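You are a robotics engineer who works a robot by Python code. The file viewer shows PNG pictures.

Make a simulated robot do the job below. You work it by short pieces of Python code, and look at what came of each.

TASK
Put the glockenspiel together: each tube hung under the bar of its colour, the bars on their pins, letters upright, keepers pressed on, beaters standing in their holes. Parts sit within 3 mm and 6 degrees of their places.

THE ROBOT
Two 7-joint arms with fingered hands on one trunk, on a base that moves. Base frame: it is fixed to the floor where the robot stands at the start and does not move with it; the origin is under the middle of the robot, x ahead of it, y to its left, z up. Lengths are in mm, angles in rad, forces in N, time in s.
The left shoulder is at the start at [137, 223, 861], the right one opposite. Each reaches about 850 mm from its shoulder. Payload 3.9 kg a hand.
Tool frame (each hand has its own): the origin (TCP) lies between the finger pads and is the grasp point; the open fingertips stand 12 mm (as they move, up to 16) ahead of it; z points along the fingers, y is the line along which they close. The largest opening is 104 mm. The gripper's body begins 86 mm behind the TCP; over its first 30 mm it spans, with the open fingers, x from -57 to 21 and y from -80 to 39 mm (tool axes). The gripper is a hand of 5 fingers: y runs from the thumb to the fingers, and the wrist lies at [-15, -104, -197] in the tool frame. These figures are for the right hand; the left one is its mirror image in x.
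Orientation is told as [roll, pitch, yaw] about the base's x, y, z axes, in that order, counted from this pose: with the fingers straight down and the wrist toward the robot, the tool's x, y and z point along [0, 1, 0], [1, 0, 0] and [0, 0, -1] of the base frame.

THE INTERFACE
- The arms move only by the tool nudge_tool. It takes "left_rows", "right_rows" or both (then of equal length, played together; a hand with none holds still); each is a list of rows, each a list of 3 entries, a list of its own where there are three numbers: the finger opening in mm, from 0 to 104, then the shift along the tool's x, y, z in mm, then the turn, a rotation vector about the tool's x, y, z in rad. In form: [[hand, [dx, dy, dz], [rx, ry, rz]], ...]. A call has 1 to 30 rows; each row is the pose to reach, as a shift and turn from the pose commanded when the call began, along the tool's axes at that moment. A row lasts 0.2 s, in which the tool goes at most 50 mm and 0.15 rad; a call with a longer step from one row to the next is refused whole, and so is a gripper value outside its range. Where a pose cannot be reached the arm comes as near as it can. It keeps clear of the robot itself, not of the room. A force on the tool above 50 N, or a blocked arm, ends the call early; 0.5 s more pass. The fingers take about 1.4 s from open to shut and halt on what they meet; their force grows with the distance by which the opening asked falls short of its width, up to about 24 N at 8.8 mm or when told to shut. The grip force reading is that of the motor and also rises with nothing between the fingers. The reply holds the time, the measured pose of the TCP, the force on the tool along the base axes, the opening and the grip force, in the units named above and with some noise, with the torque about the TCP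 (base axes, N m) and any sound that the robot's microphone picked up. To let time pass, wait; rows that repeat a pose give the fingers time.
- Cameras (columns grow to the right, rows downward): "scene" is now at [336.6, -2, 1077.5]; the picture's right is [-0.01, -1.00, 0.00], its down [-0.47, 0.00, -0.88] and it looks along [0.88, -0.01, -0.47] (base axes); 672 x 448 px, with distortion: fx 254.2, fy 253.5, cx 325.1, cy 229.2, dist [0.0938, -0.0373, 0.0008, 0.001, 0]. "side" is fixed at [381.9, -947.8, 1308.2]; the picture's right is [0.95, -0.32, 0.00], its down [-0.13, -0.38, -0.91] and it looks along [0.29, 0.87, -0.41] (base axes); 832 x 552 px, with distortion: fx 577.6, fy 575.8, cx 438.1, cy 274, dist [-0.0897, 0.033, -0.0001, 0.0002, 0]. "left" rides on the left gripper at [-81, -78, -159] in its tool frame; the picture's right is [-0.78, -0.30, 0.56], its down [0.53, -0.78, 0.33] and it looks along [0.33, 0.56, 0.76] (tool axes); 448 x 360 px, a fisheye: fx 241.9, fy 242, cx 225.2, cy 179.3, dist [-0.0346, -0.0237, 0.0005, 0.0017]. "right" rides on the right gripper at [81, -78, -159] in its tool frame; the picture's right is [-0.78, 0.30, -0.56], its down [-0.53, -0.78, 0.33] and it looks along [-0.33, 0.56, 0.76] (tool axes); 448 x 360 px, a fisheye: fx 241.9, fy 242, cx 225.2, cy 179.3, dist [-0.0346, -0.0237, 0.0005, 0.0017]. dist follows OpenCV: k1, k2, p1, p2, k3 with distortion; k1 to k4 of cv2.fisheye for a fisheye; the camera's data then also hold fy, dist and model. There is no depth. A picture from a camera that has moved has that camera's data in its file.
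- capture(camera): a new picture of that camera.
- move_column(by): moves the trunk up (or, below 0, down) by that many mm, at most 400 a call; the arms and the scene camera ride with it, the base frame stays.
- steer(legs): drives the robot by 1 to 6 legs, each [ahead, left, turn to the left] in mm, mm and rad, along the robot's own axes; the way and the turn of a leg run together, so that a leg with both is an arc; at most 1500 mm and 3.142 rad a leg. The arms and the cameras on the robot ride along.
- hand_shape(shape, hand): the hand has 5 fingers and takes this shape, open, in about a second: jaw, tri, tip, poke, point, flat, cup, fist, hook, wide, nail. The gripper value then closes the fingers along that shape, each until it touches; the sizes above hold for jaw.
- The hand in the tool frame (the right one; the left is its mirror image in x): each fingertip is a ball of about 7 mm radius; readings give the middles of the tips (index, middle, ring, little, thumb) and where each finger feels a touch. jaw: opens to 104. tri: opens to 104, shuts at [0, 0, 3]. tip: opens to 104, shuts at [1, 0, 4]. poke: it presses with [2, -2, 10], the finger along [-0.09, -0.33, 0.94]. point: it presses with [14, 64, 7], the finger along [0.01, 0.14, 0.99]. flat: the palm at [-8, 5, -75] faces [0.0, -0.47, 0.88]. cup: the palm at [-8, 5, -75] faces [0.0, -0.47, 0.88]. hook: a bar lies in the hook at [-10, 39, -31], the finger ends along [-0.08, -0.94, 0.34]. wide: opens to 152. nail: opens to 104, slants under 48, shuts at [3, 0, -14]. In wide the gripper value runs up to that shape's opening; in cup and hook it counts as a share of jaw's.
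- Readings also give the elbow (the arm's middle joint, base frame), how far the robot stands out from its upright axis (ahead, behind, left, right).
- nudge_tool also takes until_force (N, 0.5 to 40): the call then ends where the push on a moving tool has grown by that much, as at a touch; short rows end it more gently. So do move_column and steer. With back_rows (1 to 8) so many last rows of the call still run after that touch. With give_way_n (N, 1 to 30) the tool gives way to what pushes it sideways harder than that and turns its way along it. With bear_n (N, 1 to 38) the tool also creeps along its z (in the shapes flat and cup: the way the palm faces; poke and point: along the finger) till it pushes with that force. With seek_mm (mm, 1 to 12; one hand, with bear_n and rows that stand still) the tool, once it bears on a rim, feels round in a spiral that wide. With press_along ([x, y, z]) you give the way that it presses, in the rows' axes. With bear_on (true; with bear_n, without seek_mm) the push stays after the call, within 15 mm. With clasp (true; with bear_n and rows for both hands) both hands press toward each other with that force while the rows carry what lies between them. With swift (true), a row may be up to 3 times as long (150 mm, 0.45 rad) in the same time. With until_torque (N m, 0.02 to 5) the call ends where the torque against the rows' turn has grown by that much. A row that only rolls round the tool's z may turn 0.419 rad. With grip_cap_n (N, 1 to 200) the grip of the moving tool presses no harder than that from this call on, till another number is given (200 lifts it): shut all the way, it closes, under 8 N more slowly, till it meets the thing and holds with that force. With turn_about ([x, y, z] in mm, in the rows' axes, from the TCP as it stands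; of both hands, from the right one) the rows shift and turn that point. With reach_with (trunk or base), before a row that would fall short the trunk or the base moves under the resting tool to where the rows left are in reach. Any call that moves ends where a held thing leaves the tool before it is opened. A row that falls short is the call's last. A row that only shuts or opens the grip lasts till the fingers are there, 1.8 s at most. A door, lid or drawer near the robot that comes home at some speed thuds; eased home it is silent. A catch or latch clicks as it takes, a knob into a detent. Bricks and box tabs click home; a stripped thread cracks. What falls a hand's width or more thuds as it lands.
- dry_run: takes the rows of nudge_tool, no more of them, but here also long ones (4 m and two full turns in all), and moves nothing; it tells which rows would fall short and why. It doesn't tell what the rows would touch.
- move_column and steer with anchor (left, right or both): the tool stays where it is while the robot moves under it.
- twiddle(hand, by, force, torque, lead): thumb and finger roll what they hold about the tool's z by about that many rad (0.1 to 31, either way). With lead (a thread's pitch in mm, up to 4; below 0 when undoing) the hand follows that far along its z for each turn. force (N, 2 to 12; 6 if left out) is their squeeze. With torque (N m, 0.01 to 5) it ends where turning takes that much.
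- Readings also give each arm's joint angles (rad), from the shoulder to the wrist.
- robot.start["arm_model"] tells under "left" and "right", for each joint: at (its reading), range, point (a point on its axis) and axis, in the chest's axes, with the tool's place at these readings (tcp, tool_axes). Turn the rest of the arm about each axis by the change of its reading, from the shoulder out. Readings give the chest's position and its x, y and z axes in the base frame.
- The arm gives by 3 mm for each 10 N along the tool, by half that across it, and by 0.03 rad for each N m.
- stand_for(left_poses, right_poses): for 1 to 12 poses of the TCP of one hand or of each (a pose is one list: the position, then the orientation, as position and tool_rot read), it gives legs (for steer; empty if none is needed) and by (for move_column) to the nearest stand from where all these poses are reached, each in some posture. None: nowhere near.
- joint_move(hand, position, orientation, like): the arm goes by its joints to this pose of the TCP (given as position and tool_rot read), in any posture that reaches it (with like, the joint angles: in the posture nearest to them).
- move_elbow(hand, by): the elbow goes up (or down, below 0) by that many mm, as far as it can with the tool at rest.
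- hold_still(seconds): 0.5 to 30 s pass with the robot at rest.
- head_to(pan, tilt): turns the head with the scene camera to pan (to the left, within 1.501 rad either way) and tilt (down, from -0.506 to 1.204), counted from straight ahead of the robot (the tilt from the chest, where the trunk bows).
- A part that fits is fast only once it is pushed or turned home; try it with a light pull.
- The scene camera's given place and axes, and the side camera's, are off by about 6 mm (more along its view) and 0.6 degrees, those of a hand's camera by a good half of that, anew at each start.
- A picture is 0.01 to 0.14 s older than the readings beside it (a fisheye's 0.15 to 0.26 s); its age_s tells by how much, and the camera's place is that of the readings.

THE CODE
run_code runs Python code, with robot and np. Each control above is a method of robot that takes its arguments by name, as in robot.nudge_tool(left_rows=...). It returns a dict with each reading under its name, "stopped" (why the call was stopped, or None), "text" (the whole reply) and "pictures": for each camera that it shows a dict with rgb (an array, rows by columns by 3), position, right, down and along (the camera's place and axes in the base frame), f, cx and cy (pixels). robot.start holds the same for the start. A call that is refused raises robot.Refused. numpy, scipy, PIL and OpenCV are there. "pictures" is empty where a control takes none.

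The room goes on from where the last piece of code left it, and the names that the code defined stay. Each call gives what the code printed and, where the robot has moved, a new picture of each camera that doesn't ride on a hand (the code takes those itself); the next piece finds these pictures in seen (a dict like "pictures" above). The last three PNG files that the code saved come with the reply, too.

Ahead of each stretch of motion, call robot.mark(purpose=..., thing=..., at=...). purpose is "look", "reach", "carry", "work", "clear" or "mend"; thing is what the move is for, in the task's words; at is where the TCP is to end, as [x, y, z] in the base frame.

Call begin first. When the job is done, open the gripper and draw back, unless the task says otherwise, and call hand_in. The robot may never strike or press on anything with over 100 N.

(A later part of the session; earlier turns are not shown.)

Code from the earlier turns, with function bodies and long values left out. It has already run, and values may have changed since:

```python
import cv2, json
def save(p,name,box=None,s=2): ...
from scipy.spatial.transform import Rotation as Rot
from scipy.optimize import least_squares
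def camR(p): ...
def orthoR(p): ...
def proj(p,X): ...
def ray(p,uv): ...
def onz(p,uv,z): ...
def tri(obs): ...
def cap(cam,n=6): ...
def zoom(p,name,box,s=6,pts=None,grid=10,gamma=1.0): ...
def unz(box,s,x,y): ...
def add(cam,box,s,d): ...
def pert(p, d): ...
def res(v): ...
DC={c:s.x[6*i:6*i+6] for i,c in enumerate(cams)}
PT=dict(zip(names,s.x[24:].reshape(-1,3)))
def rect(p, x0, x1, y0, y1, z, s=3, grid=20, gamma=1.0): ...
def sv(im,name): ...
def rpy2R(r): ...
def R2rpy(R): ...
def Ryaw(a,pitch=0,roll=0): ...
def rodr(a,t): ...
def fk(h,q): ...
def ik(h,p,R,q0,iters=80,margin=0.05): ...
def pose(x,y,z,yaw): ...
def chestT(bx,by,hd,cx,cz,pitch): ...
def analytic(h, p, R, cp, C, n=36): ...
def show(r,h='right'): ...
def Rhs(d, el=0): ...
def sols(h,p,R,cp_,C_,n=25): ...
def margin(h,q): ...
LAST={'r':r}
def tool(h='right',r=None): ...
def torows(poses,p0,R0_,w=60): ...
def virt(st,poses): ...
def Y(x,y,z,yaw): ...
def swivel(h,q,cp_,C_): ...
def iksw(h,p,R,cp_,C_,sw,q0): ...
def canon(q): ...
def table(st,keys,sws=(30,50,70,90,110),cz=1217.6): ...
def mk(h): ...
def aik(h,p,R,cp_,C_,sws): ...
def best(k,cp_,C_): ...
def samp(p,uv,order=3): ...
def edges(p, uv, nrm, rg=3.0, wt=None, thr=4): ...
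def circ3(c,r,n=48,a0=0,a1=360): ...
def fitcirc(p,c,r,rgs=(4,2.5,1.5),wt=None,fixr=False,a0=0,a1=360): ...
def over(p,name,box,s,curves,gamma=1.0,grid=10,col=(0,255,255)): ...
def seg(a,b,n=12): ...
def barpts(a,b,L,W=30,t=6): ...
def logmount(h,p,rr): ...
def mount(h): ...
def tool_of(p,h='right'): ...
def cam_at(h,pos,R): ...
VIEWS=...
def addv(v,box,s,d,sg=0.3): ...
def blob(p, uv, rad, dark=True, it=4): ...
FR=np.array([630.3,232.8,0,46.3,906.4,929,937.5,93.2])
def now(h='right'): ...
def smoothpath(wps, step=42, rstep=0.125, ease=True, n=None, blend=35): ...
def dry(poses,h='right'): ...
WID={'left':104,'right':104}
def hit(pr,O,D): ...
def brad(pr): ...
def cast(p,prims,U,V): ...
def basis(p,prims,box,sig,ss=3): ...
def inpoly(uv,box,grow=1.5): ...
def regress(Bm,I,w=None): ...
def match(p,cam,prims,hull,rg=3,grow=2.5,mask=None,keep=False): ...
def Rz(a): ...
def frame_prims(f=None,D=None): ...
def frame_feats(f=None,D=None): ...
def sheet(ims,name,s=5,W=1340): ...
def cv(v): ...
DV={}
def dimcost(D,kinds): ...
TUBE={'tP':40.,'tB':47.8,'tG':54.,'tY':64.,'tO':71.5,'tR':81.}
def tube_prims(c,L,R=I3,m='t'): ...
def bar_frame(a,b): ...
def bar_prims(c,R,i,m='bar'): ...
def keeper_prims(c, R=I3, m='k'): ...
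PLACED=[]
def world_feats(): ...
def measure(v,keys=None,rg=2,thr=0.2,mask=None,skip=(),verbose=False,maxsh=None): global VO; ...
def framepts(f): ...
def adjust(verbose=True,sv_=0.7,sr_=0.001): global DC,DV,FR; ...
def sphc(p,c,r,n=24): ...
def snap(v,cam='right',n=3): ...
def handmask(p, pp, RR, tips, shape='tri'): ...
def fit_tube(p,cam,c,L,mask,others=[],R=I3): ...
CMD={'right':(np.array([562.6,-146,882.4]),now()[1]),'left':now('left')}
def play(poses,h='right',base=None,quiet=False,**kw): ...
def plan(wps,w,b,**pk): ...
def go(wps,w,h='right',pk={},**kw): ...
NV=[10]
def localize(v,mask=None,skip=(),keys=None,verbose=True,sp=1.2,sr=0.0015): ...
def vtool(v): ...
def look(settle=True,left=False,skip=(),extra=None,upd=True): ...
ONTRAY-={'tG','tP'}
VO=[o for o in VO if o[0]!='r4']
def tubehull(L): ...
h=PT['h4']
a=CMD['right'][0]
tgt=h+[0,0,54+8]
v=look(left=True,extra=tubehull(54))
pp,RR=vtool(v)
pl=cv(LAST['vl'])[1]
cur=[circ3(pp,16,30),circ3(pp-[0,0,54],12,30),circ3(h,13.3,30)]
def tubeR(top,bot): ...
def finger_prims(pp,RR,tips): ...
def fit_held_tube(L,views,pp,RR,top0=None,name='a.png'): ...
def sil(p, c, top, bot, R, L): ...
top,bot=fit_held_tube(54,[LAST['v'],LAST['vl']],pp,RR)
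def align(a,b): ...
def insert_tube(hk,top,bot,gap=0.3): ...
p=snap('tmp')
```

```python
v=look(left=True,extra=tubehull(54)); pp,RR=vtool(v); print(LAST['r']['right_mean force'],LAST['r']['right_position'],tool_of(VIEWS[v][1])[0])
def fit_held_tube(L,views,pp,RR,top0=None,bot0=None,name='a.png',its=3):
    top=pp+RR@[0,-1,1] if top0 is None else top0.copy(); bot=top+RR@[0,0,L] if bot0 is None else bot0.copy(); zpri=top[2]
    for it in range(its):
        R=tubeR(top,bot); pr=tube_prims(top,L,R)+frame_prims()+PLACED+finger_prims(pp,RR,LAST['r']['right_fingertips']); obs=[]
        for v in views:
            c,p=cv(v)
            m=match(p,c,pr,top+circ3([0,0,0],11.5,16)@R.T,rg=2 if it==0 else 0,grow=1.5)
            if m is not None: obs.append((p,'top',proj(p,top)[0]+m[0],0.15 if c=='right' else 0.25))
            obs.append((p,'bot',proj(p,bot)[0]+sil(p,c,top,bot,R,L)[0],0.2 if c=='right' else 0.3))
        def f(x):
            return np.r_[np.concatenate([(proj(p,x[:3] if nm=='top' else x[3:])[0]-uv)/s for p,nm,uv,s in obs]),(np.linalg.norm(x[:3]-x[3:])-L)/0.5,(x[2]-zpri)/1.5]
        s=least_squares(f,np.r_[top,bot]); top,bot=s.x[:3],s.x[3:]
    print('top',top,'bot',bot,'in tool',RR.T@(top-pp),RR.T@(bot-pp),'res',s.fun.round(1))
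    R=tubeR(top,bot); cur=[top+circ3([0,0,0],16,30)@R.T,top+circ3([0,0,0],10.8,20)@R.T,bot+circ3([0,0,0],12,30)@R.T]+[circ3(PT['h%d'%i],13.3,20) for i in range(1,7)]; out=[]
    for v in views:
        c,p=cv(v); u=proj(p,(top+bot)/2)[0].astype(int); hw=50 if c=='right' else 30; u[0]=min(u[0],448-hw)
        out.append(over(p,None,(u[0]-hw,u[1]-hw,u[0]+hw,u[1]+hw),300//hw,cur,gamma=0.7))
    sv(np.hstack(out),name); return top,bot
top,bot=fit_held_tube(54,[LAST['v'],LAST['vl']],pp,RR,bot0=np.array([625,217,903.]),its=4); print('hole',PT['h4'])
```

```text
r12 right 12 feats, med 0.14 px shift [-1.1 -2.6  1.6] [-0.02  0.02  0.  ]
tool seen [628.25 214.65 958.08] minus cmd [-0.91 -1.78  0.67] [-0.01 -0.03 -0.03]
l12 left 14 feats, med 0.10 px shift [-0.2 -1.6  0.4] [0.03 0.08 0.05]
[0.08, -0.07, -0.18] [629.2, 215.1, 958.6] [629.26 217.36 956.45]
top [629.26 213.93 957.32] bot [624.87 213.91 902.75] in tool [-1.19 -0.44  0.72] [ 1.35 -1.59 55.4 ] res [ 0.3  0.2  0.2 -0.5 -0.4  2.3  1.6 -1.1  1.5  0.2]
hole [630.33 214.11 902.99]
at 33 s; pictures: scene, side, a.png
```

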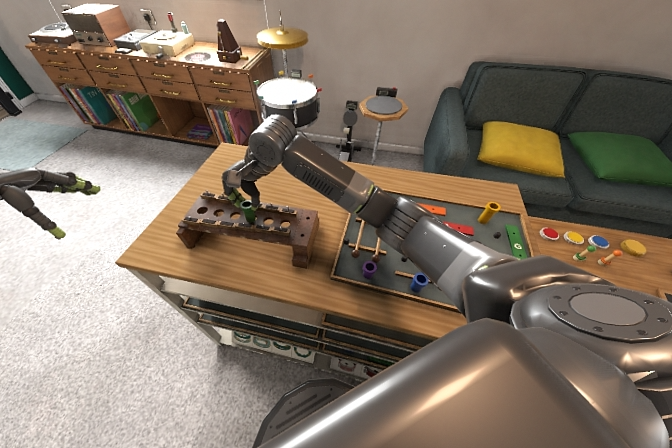

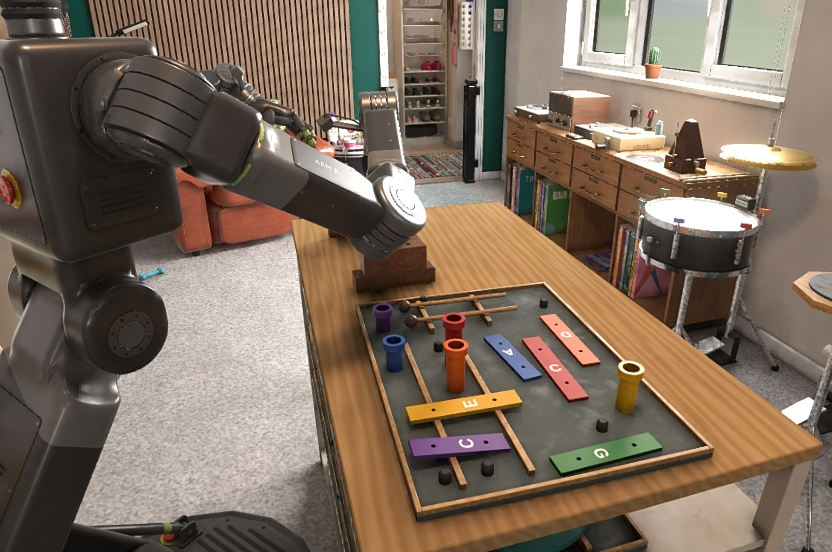

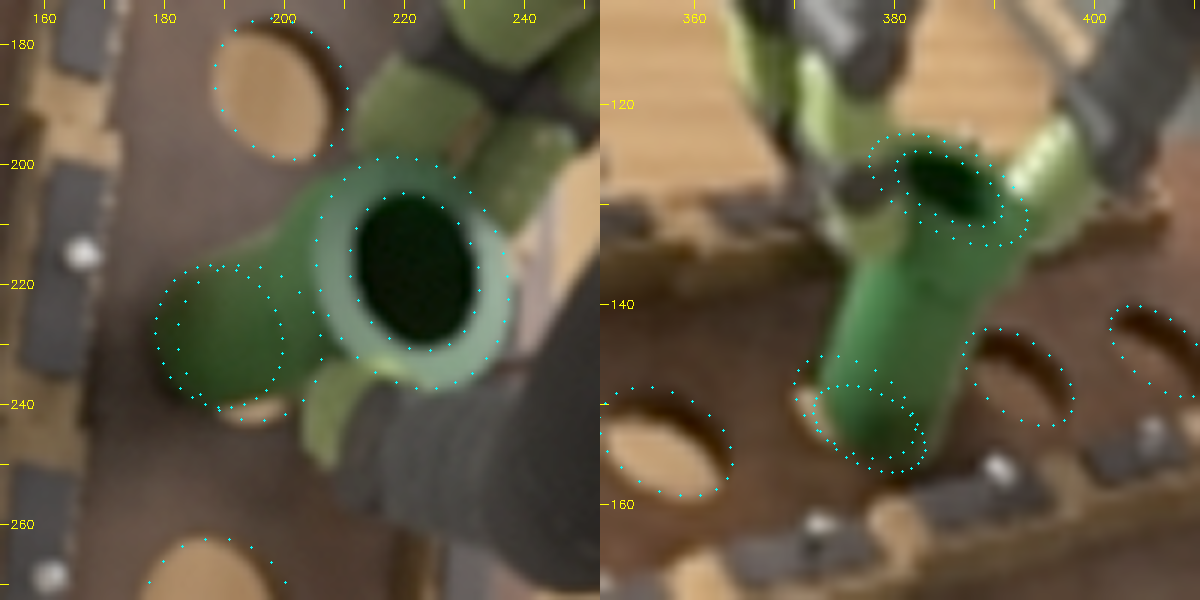

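```python
LOG=[]
_play=play
def fkr(r,h='right'):
    P,R,_,_=fk(h,r[h+'_joint angles']); C_=np.array(r['chest axes']).T; return np.array(r['chest position'])+C_@P
def play(poses,h='right',base=None,**kw):
    b=base or CMD[h]; r0=LAST['r']; r=_play(poses,h,base,**kw)
    print('    asked',(poses[-1][0]-b[0]).round(1),'d tcp',(tool(h,r)[0]-tool(h,r0)[0]).round(1),'d fk',(fkr(r,h)-fkr(r0,h)).round(1),'chest',r['chest position'])
    LOG.append((b,poses[-1],r0,r)); return r
def tube_pose(hk,top,bot,zb):
    pp,RR=CMD['right']; L=np.linalg.norm(top-bot); tl=RR.T@(top-pp); Rn=align(top-bot,np.array([0,0,1.]))@RR; h=PT[hk]
    return (np.array([h[0],h[1],h[2]+zb+L])-Rn@tl,Rn,0)
robot.mark(purpose='mend',thing='green tube',at=(PT['h4']+[0,0,10]).round(1).tolist())
t=tube_pose('h4',top,bot,3.5); b=CMD['right']
r=play([(b[0]+[0,0,3.5],b[1],0),t],grip_cap_n=14)
v=look(left=True,extra=tubehull(54)); pp,RR=vtool(v); print(LAST['r']['right_position'],fkr(LAST['r']),LAST['r']['right_grip_force'])
top,bot=fit_held_tube(54,[LAST['v'],LAST['vl']],pp,RR); print('hole',PT['h4'])
```

```text
t 33.8 stop None | at [628.2 214.9 961.9] cam-aim [-1.8  0.6 -1.3] tcp-aim [-0.3 -0.4  1.2] [0.4  0.37 0.05] | F [-0.5, 1.2, 0.8]  w 24.8 gf 10.1 | q [ 0.93  0.33 -0.76  1.56  0.74 -1.35  0.12] elb [ 563. -170. 1042.]
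    ['right_touch: [[5.5, 14.3, 3.7], [-7.0, 13.9, 3.6], -, -, [0.4, -15.4, 2.7]]']
    asked [1.  0.2 3.8] d tcp [-0.2 -0.7  4.5] d fk [ 0.4 -0.9  4.2] chest [132.4, -101.1, 1218.5]
r13 right 13 feats, med 0.15 px shift [ 0.  -0.9  0.6] [-0.03  0.   -0.08]
tool seen [627.9  214.43 960.96] minus cmd [-1.36 -0.4  -0.96] [0.3  0.37 0.08]
l13 left 15 feats, med 0.10 px shift [-0.2 -0.9  0.6] [0.   0.09 0.08]
[629.4, 214.4, 962.9] [627.57 213.71 962.78] 9.2
top [628.9  213.49 960.65] bot [625.75 213.16 906.84] in tool [-1.19 -0.66  0.34] [ 3.85 -3.1  53.95] res [ 0.4 -0.   0.8 -0.   0.5  1.4  0.8  2.1 -0.2  0.5]
hole [630.33 214.11 902.99]
at 34 s; pictures: scene, side, a.png
```

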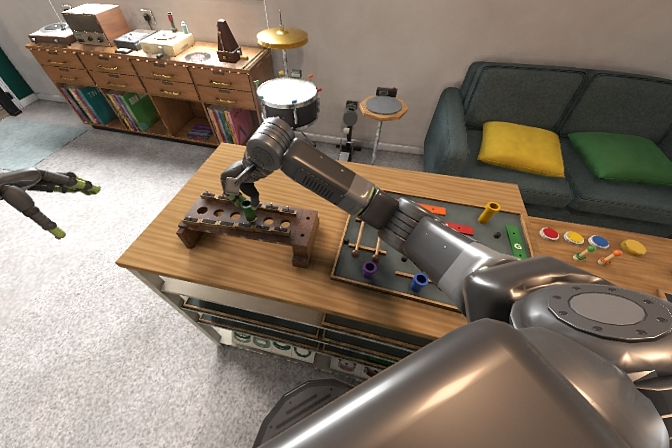

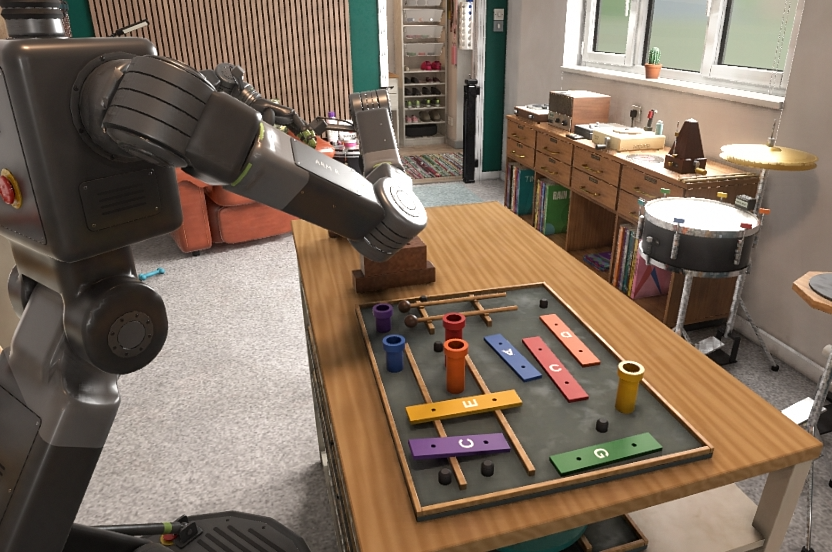

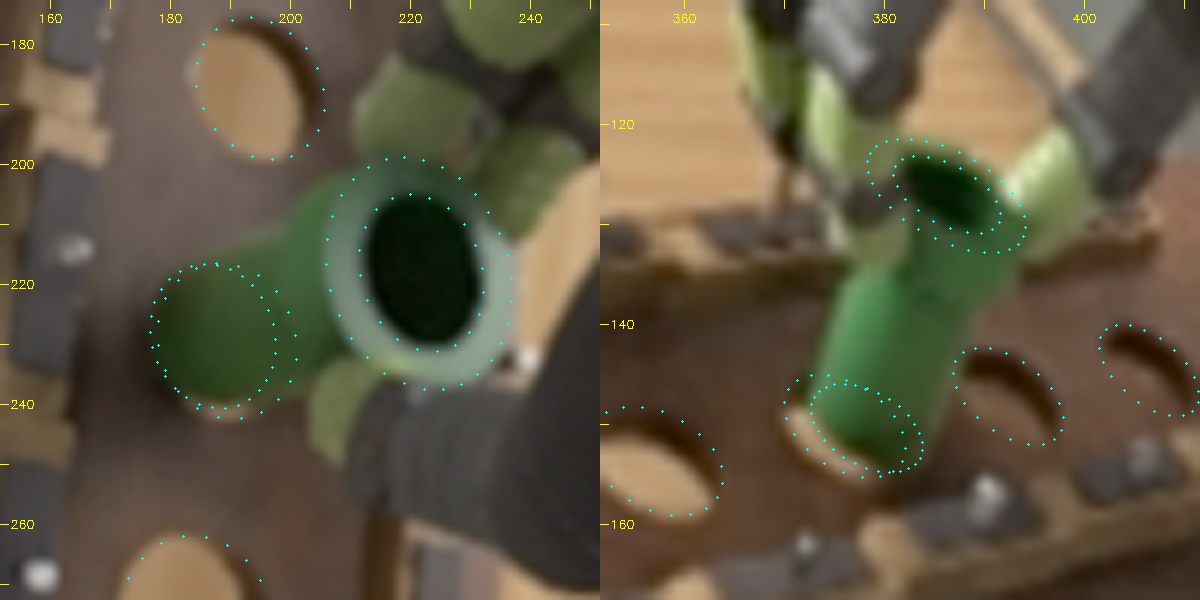

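```python
b=CMD['right']; d=PT['h4']-bot; d[2]=-0.8
r=play([(b[0]+d,b[1],0)])
tl,bl=RR.T@(top-pp),RR.T@(bot-pp)
v=look(left=True,extra=tubehull(54)); pp,RR=vtool(v); print(LAST['r']['right_position'],fkr(LAST['r']),LAST['r']['right_grip_force'])
top,bot=fit_held_tube(54,[LAST['v'],LAST['vl']],pp,RR,pp+RR@tl,pp+RR@bl); print('hole',PT['h4'])
```

```text
t 34.8 stop None | at [633.8 215.6 961.2] cam-aim [ 0.7  0.2 -0.2] tcp-aim [1.9 0.3 2.3] [ 0.08  0.01 -0.03] | F [-0.4, -0.1, -0.4]  w 24.4 gf 10.0 | q [ 0.94  0.33 -0.76  1.54  0.75 -1.34  0.11] elb [ 564. -168. 1040.]
    ['right_touch: [[6.5, 15.6, 4.4], [-6.4, 12.7, 3.9], -, -, [-0.8, -15.0, 3.2]]']
    asked [ 4.6  0.9 -0.8] d tcp [ 5.   1.3 -0.4] d fk [ 5.4  0.7 -0.5] chest [132.8, -101.0, 1218.5]
r14 right 14 feats, med 0.14 px shift [ 0.1 -0.6  1.1] [-0.01  0.01 -0.06]
tool seen [633.22 214.85 961.14] minus cmd [ 0.73 -0.53  0.98] [ 0.04 -0.06  0.  ]
l14 left 15 feats, med 0.10 px shift [ 0.1 -1.3  0.4] [0.02 0.1  0.05]
[634.3, 215.5, 962.5] [633.2  214.34 962.38] 10.3
top [634.36 213.98 960.71] bot [631.8  214.13 906.7 ] in tool [-1.31 -0.56  0.47] [ 3.34 -2.43 54.31] res [ 0.6 -0.   0.5 -0.1  0.7  2.   0.8  1.1  0.1 -0.1]
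hole [630.33 214.11 902.99]
at 35 s; pictures: scene, side, a.png
```

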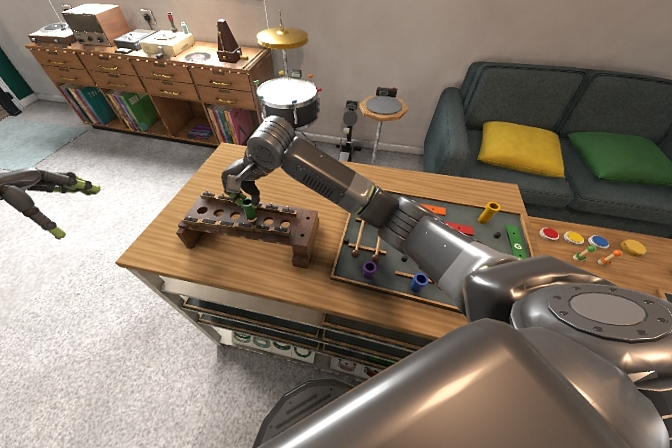

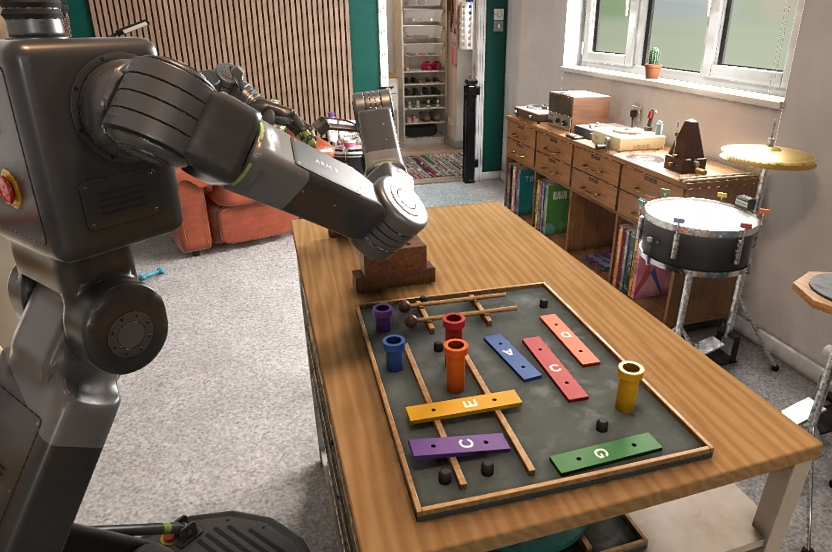

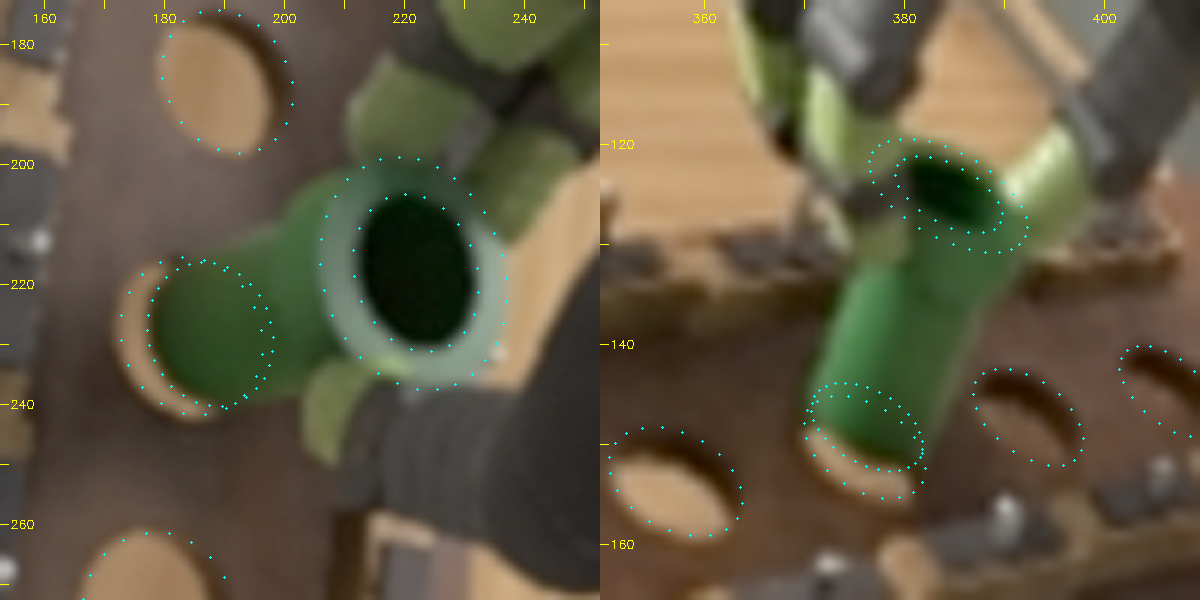

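```python
def slide_tube(hk,top,bot,gap=0.6,f=3.5):
    pp,RR=CMD['right']; h=PT[hk]; ax=(top-bot)/np.linalg.norm(top-bot); L=np.linalg.norm(top-bot)
    at=lambda zb,k=1:(pp+(h+ax*zb/ax[2]-bot),RR,0)
    ze=10+gap-L; zs=[min(bot[2]-h[2],3.0),0.5]+list(np.linspace(-4,ze,int(np.ceil((-4-ze)/9))+1))
    r=play([at(z) for z in zs],until_force=f); tp=CMD['right'][0]+(top-pp); print('collar above deck %.1f'%(tp[2]-10-h[2]),tp[:2]-h[:2]); return r
robot.mark(purpose='carry',thing='green tube',at=(PT['h4']+[0,0,10]).round(1).tolist())
r=slide_tube('h4',top,bot)
p=snap('tmp'); zoom(p,'a.png',(150,150,290,290),5,gamma=0.7)
```

```text
t 36.9 stop stopped in row 5 (right hand): the force on the tool changed by as much as was asked; the commanded pose now lies on the row's line, as far along as the tool got | at [631.7 215.2 953.7] cam-aim [ 1.4  1.1 38.9] tcp-aim [ 2.6 -0.6 40.6] [ 0.03  0.06 -0.06] | F [-0.1, -1.0, 0.6]  w 24.2 gf 13.1 | q [ 0.93  0.33 -0.77  1.53  0.74 -1.33  0.11] elb [ 561. -170. 1038.]
    ['right_touch: [[6.4, 14.4, 4.8], [-7.0, 13.6, 3.6], -, -, [0.7, -16.1, 2.5]]', "stopped in row 5 (right hand): the force on the tool changed by as much as was asked; the commanded pose now lies on the row's line, as far along as the tool got"]
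    asked [ -3.5   0.1 -47.2] d tcp [-2.  -1.2 -7.9] d fk [-2.9  1.5 -7. ] chest [132.7, -101.0, 1218.4]
collar above deck 40.3 [2.49 0.21]
at 37 s; pictures: scene, side, a.png
```

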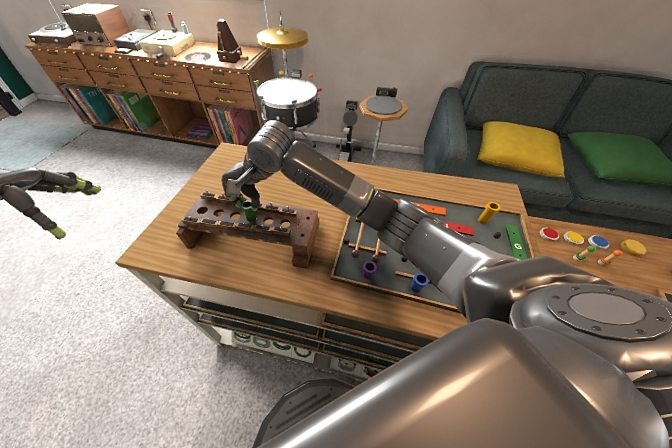

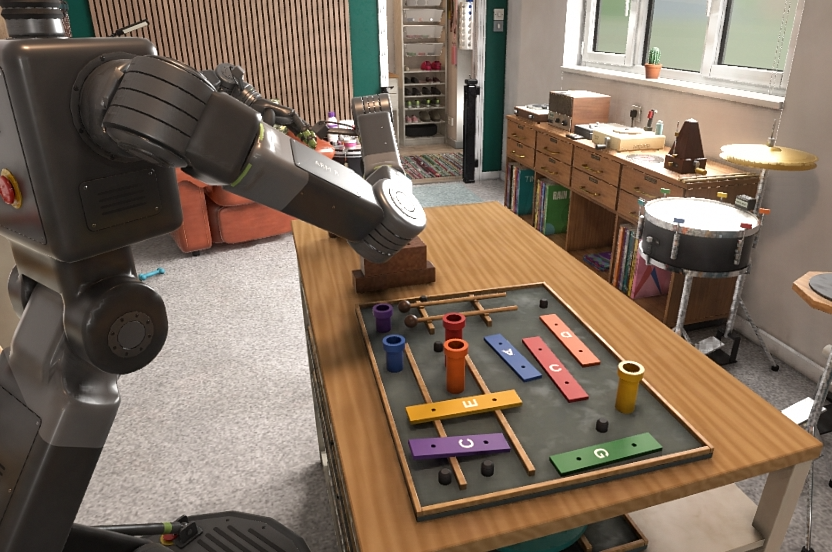

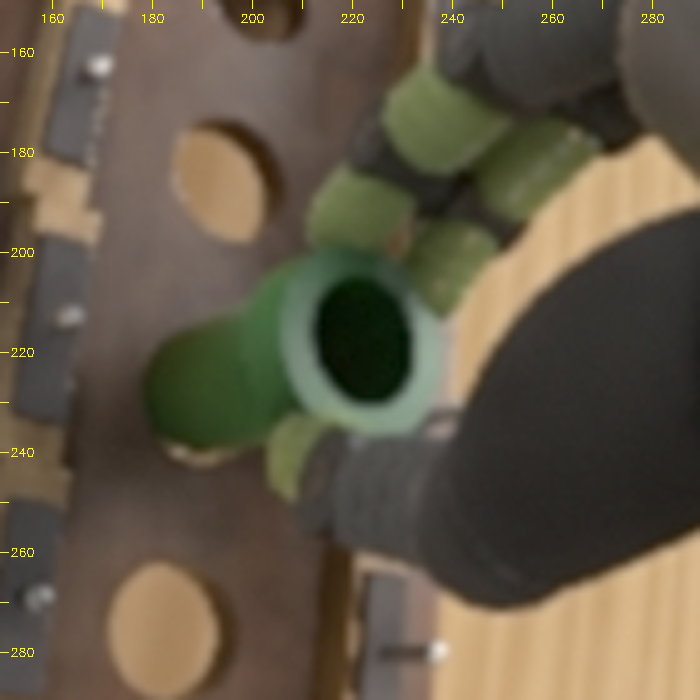

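```python
tl,bl=RR.T@(top-pp),RR.T@(bot-pp)
v=look(left=True,extra=tubehull(54)); pp,RR=vtool(v); print(LAST['r']['right_position'],fkr(LAST['r']),LAST['r']['right_grip_force'],LAST['r']['right_mean force'])
top,bot=fit_held_tube(54,[LAST['v'],LAST['vl']],pp,RR,pp+RR@tl+[0,0,2],pp+RR@bl+[0,0,2]); print('hole',PT['h4'])
sv(np.hstack([zoom(cv(v)[1],None,(160,195,220,255),11,gamma=0.55,grid=0),zoom(cv(LAST['vl'])[1],None,(360,135,393,168),20,gamma=0.55,grid=0)]),'b.png')
```

```text
r15 right 14 feats, med 0.16 px shift [-1.1 -0.4  1.5] [-0.01  0.01 -0.05]
tool seen [630.69 215.37 953.91] minus cmd [-0.99  0.18  0.17] [-0.08  0.02  0.06]
l15 left 13 feats, med 0.11 px shift [-0.2 -1.7  0.2] [0.04 0.06 0.02]
[632.2, 214.5, 954.7] [629.57 214.69 954.24] 10.0 [-0.04, 0.03, 0.65]
top [631.34 214.16 953.83] bot [630.31 215.23 900.5 ] in tool [-0.94 -1.01  0.09] [ 2.39 -1.51 53.33] res [ 0.7 -0.3  0.9  0.3  2.   1.2 -0.2  3.4 -1.3 -1.1]
hole [630.33 214.11 902.99]
at 37 s; pictures: scene, side, a.png, b.png
```

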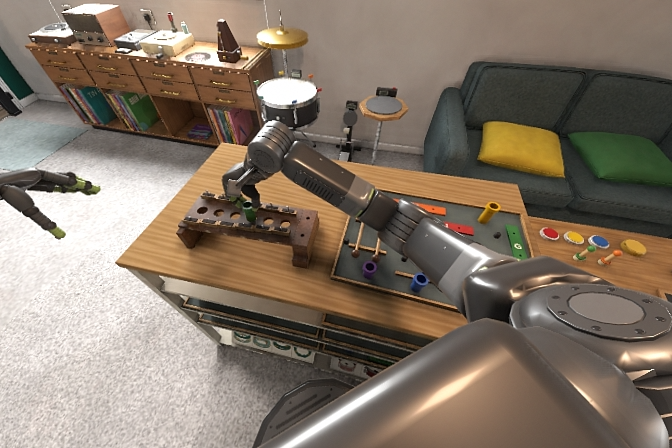

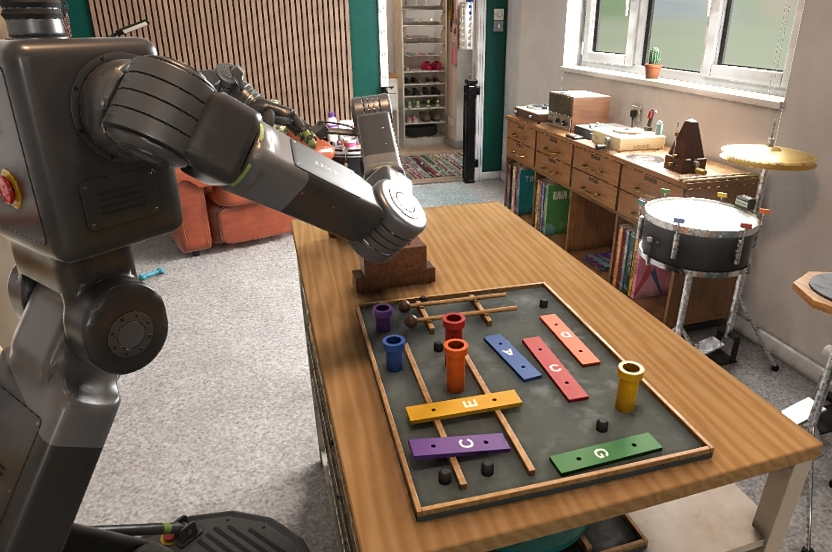

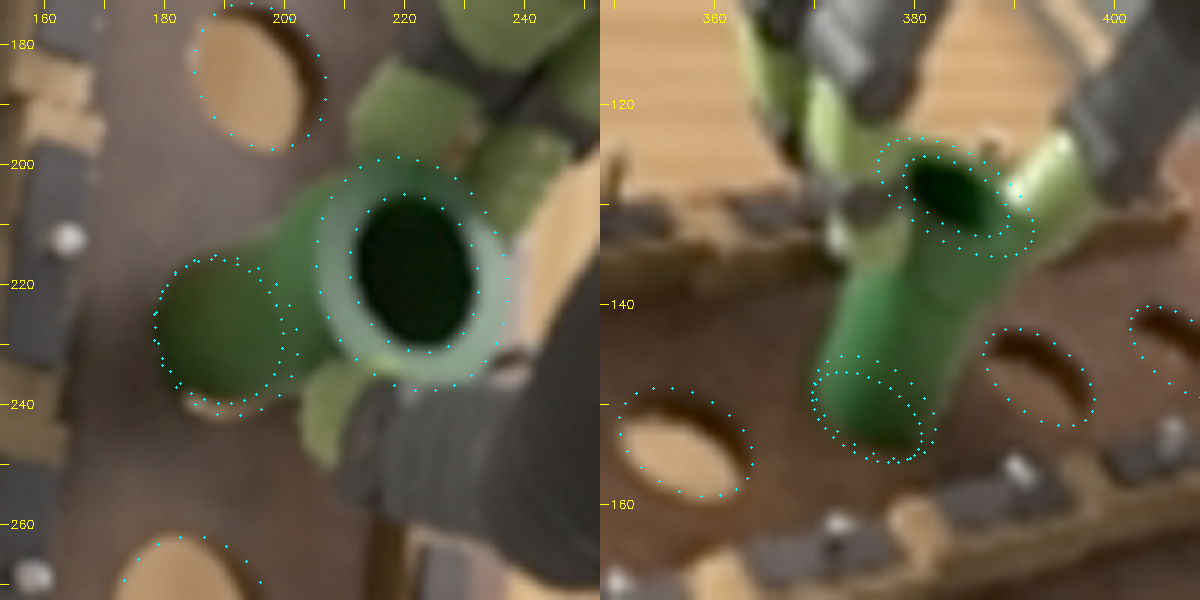

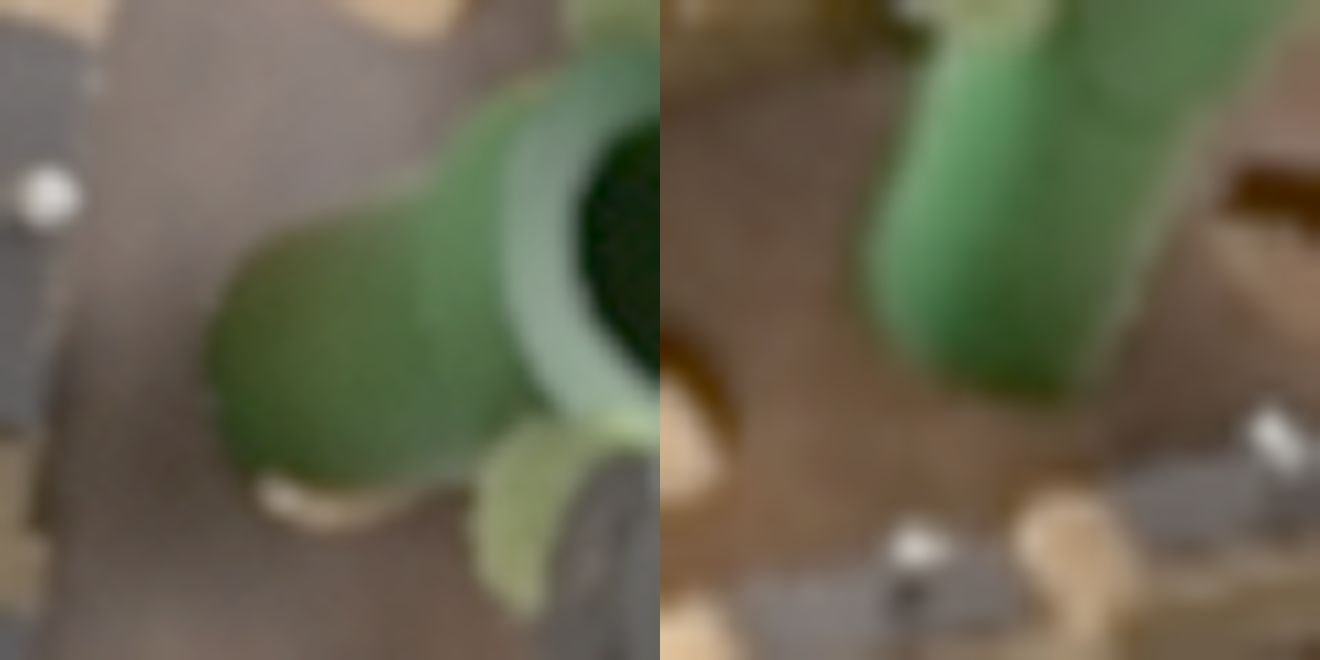

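```python
b=CMD['right']; dz=top[2]-(PT['h4'][2]+10.6); dxy=np.r_[PT['h4'][:2]-top[:2],0]
r=play([(b[0]+np.array([0,-0.9,0])*(1-t)+dxy*t-[0,0,dz*t],b[1],0) for t in np.linspace(0,1,8)[1:]],until_force=6)
p=snap('tmp'); zoom(p,'a.png',(150,150,290,290),5,gamma=0.7); print(r['right_fingertips'])
```

```text
t 39.5 stop None | at [629.2 215.7 916.7] cam-aim [-1.1  1.1  2.8] tcp-aim [ 0.1 -0.3  3.3] [ 0.07 -0.04  0.  ] | F [0.7, -1.3, 3.8]  w 23.7 gf 13.7 | q [ 0.87  0.33 -0.78  1.5   0.71 -1.25  0.09] elb [ 551. -175. 1021.]
    ['right_touch: [[6.2, 14.1, 4.3], [-6.0, 12.1, 4.0], -, -, [1.8, -19.2, 6.1]]']
    asked [ -1.   -0.1 -40.2] d tcp [ -2.4   0.5 -37.7] d fk [ -0.7  -0.  -34.8] chest [131.8, -102.0, 1219.8]
[[9.1, 18.6, 3.4], [-10.0, 17.7, 3.8], [-25.2, -4.6, -66.1], [-37.8, -5.6, -70.8], [-0.2, -20.4, 3.4]]
at 40 s; pictures: scene, side, a.png
```

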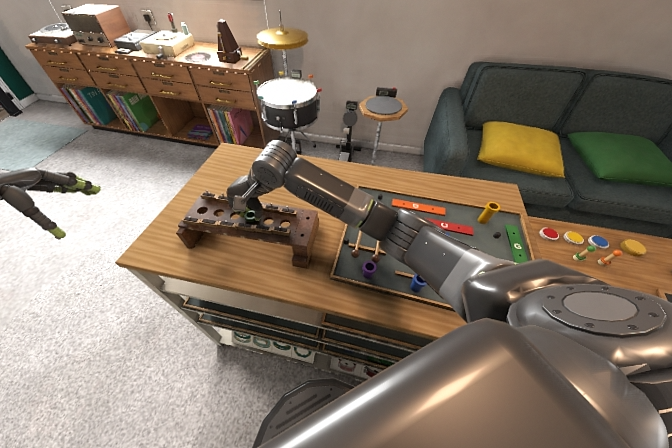

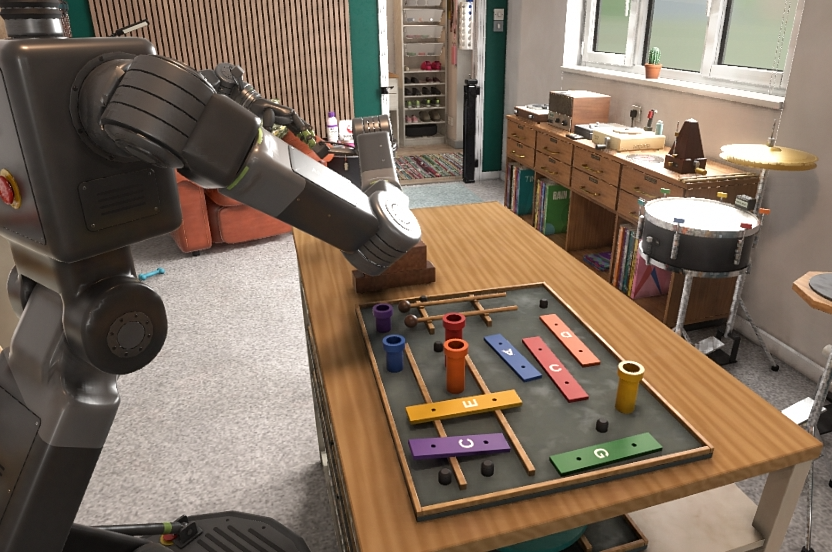

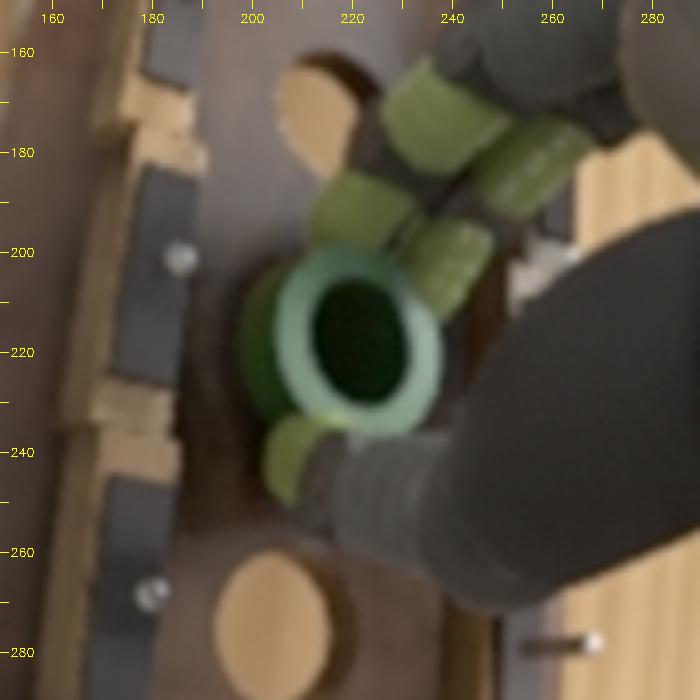

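```python
def chain(*parts):
    # parts: (waypoints, opening, path options) or a list of ready rows
    out=[]; b=CMD['right']
    for pt in parts:
        seg_=plan(pt[0],pt[1],b,**pt[2]) if isinstance(pt,tuple) else pt
        out+=seg_; b=(out[-1][0],out[-1][1])
    assert len(out)<=30,len(out)
    return out
def widen(poses,i,w): return [(p,R,w if j>=i else w0) for j,(p,R,w0) in enumerate(poses)]
b=CMD['right']; robot.mark(purpose='clear',thing='green tube',at=(b[0]+[0,0,25]).round(1).tolist())
r=play([(b[0]+[0,0,0.8],b[1],40),(b[0]+[0,0,0.8],b[1],40)],base=b); print(r['right_fingertips'])
a=PT['tB']; robot.mark(purpose='reach',thing='blue tube',at=(a-[0,0,1]).round(1).tolist())
b=CMD['right']
ps=plan([(b[0]+[0,0,55],Ryaw(78)),([615,60,985],Ryaw(85)),(a+[8,40,85],Ryaw(90)),(a+[0,0,50],Ryaw(90)),(a+[0,0,26],Ryaw(90))],40,b,blend=30)
r=play(widen(ps,4,50)); print(r['right_fingertips'])
pl=snap('tmp','left'); PT['gTop']=PT['h4']+[0,0,10]
over(pl,'a.png',(340,120,410,180),10,[circ3(PT['gTop'],16,30),circ3(PT['h4'],16,30)],gamma=0.7)
```

```text
t 41.8 stop None | at [629.2 215.6 916.9] cam-aim [-0.7  0.6 -0.9] tcp-aim [ 0.6 -0.8 -0.4] [-0.02  0.03 -0.03] | F [0.1, 0.4, 4.0]  w 42.4 gf 0.0 | q [ 0.87  0.33 -0.78  1.51  0.71 -1.25  0.09] elb [ 550. -176. 1020.]
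    ['right_touch: [-, -, -, -, [4.0, -34.2, 11.7]]']
    asked [0.  0.  0.8] d tcp [ 0.  -0.1  0.1] d fk [-0.5 -0.  -0.4] chest [132.2, -101.6, 1219.8]
[[9.3, 27.5, 4.6], [-8.8, 26.9, 4.3], [-24.9, -7.2, -55.7], [-37.5, -7.8, -62.3], [0.1, -30.3, 3.3]]
t 46.4 stop None | at [ 551.  -235.5  900.1] cam-aim [-3.4  1.2 -2.3] tcp-aim [-0.8 -1.1 -2.1] [-0.09 -0.08 -0.36] | F [-0.1, -0.3, 0.4]  w 49.4 gf 0.0 | q [-0.73  0.78  0.72  2.27  1.49 -1.33 -0.81] elb [ 337. -531. 1045.]
    asked [ -76.1 -451.3  -15.2] d tcp [ -77.5 -451.6  -16.9] d fk [ -79.2 -450.7  -17.2] chest [131.5, -104.3, 1219.3]
[[8.5, 32.5, 3.6], [-9.0, 31.4, 4.0], [-25.6, -7.4, -54.8], [-35.8, -8.8, -61.6], [0.5, -32.5, 2.8]]
at 46 s; pictures: scene, side, a.png
```

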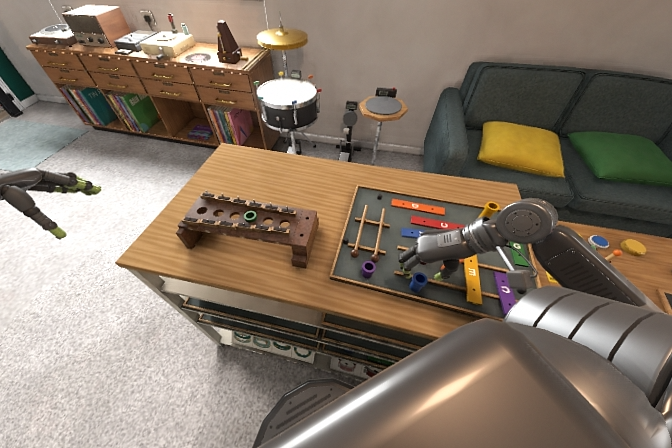

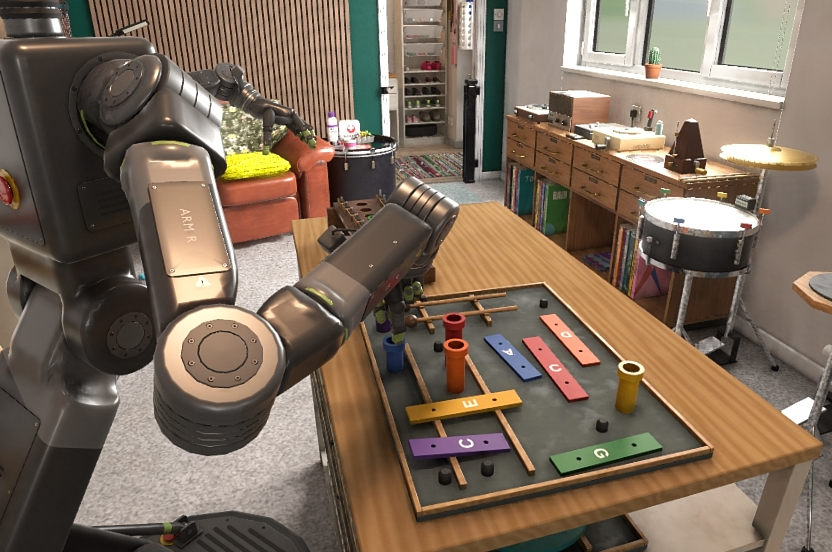

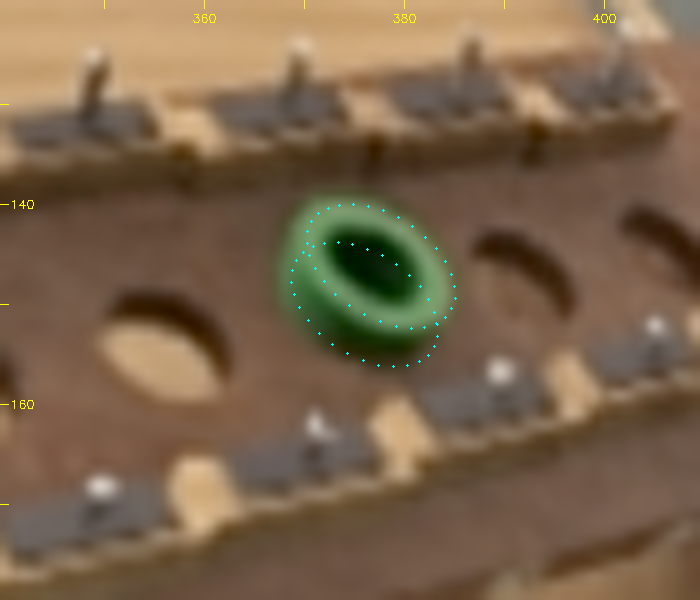

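```python
PLACED+=tube_prims(PT['h4']+[0,0,10],54,m='pG'); PT.pop('gTop')
def resync(h='right'):
    pa,Ra=now(h); CMD[h]=((pa+tool(h)[0])/2,Ra)
def pick_tube(k,yaw,thing,dz=-1.0):
    resync(); a=PT[k]+[0,0,dz]; R=Ryaw(yaw); a=a-R@[0,-0.8,0]; b=CMD['right']; w=WID['right']
    robot.mark(purpose='reach',thing=thing,at=a.round(1).tolist())
    H=b[0][2]-a[2]
    r=play([(a+[0,0,H*0.55],R,w),(a+[0,0,H*0.18],R,w),(a,R,w),(a,R,0)],grip_cap_n=10); ONTRAY.discard(k); print(r['right_fingertips']); return r
def Rlean(yaw,th): return Ryaw(yaw)@rodr(np.array([0,1.,0]),np.radians(th))
def carry_tube(k,hk,yaw,thing,via,th=-12,hb=6):
    L=TUBE[k]; h=PT[hk]; a,Ra=CMD['right']; R=Rlean(yaw,th); tgt=h+[0,0,hb]-R@[0,-1,L]; zc=936+L+14
    robot.mark(purpose='carry',thing=thing,at=(h+[0,0,10]).round(1).tolist())
    wps=via+[([tgt[0],tgt[1]-25,zc],R),(tgt+[0,0,18],R),(tgt,R)]
    r=go(wps,0,pk=dict(blend=30))
    v=look(left=True,extra=tubehull(L),skip=()); pp,RR=vtool(v)
    top,bot=fit_held_tube(L,[LAST['v'],LAST['vl']],pp,RR); print('bottom minus hole',bot-h); return top,bot
print(Rlean(90,-12)@[0,0,1], Rlean(90,12)@[0,0,1])
r=pick_tube('tB',90,'blue tube')
if 'touch' in r['text'] and 22<r['right_grip_width']<33:
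    a=CMD['right'][0]
    top,bot=carry_tube('tB','h5',90,'blue tube',[(a+[0,0,50],Ryaw(90)),([575,-160,990],Ryaw(90)),([615,20,1000],Rlean(90,-6))])
```

```text
[ 0.21 -0.   -0.98] [-0.21  0.   -0.98]
t 48.8 stop None | at [ 554.8 -234.5  875.9] cam-aim [ 1.9  0.1 -0.1] tcp-aim [1.5 0.4 1.3] [ 0.08 -0.05  0.2 ] | F [0.2, -0.4, 0.0]  w 27.1 gf 9.9 | q [-0.72  0.77  0.65  2.22  1.46 -1.29 -0.87] elb [ 333. -527. 1038.]
    ['right_touch: [[6.8, 14.9, 3.7], [-5.6, 13.8, 4.5], -, -, [0.3, -16.2, 2.8]]']
    asked [  2.1   0.8 -24.8] d tcp [  2.3   2.3 -23.6] d fk [  2.9   0.6 -24.6] chest [131.4, -104.3, 1219.3]
[[8.3, 19.7, 3.6], [-9.1, 18.1, 4.0], [-25.0, -7.1, -57.1], [-36.6, -6.8, -64.3], [-0.2, -22.4, 2.6]]
t 53.3 stop None | at [621.7 168.6 955. ] cam-aim [ 0.9  1.1 -1.3] tcp-aim [ 1.1 -0.4 -0.1] [-0.   -0.07  0.13] | F [-0.6, -0.6, 0.2]  w 24.7 gf 9.3 | q [ 0.86  0.45 -0.77  1.73  0.8  -1.35 -0.14] elb [ 567. -216. 1031.]
    ['right_touch: [[6.5, 13.7, 4.1], [-4.6, 14.1, 4.0], -, -, [-0.4, -17.2, 2.1]]']
    asked [ 67.6 403.   80.4] d tcp [ 67.2 402.2  79. ] d fk [ 67.9 403.4  79.7] chest [132.2, -102.2, 1220.7]
r16 right 14 feats, med 0.14 px shift [-0.4 -1.5  0.6] [ 0.01 -0.01  0.  ]
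tool seen [621.14 167.63 954.93] minus cmd [ 0.45 -0.59 -0.81] [-0.01 -0.04  0.14]
l16 left 14 feats, med 0.13 px shift [ 0.3 -0.  -0.6] [ 0.02 -0.    0.09]
top [621.86 166.62 954.66] bot [631.01 166.61 907.65] in tool [-0.65 -1.02  0.41] [ 0.21 -1.03 48.3 ] res [0.4 0.2 0.5 0.1 0.1 1.9 0.7 1.4 0.2 0.5]
bottom minus hole [ 0.38 -0.61  4.66]
at 54 s; pictures: scene, side, a.png
```

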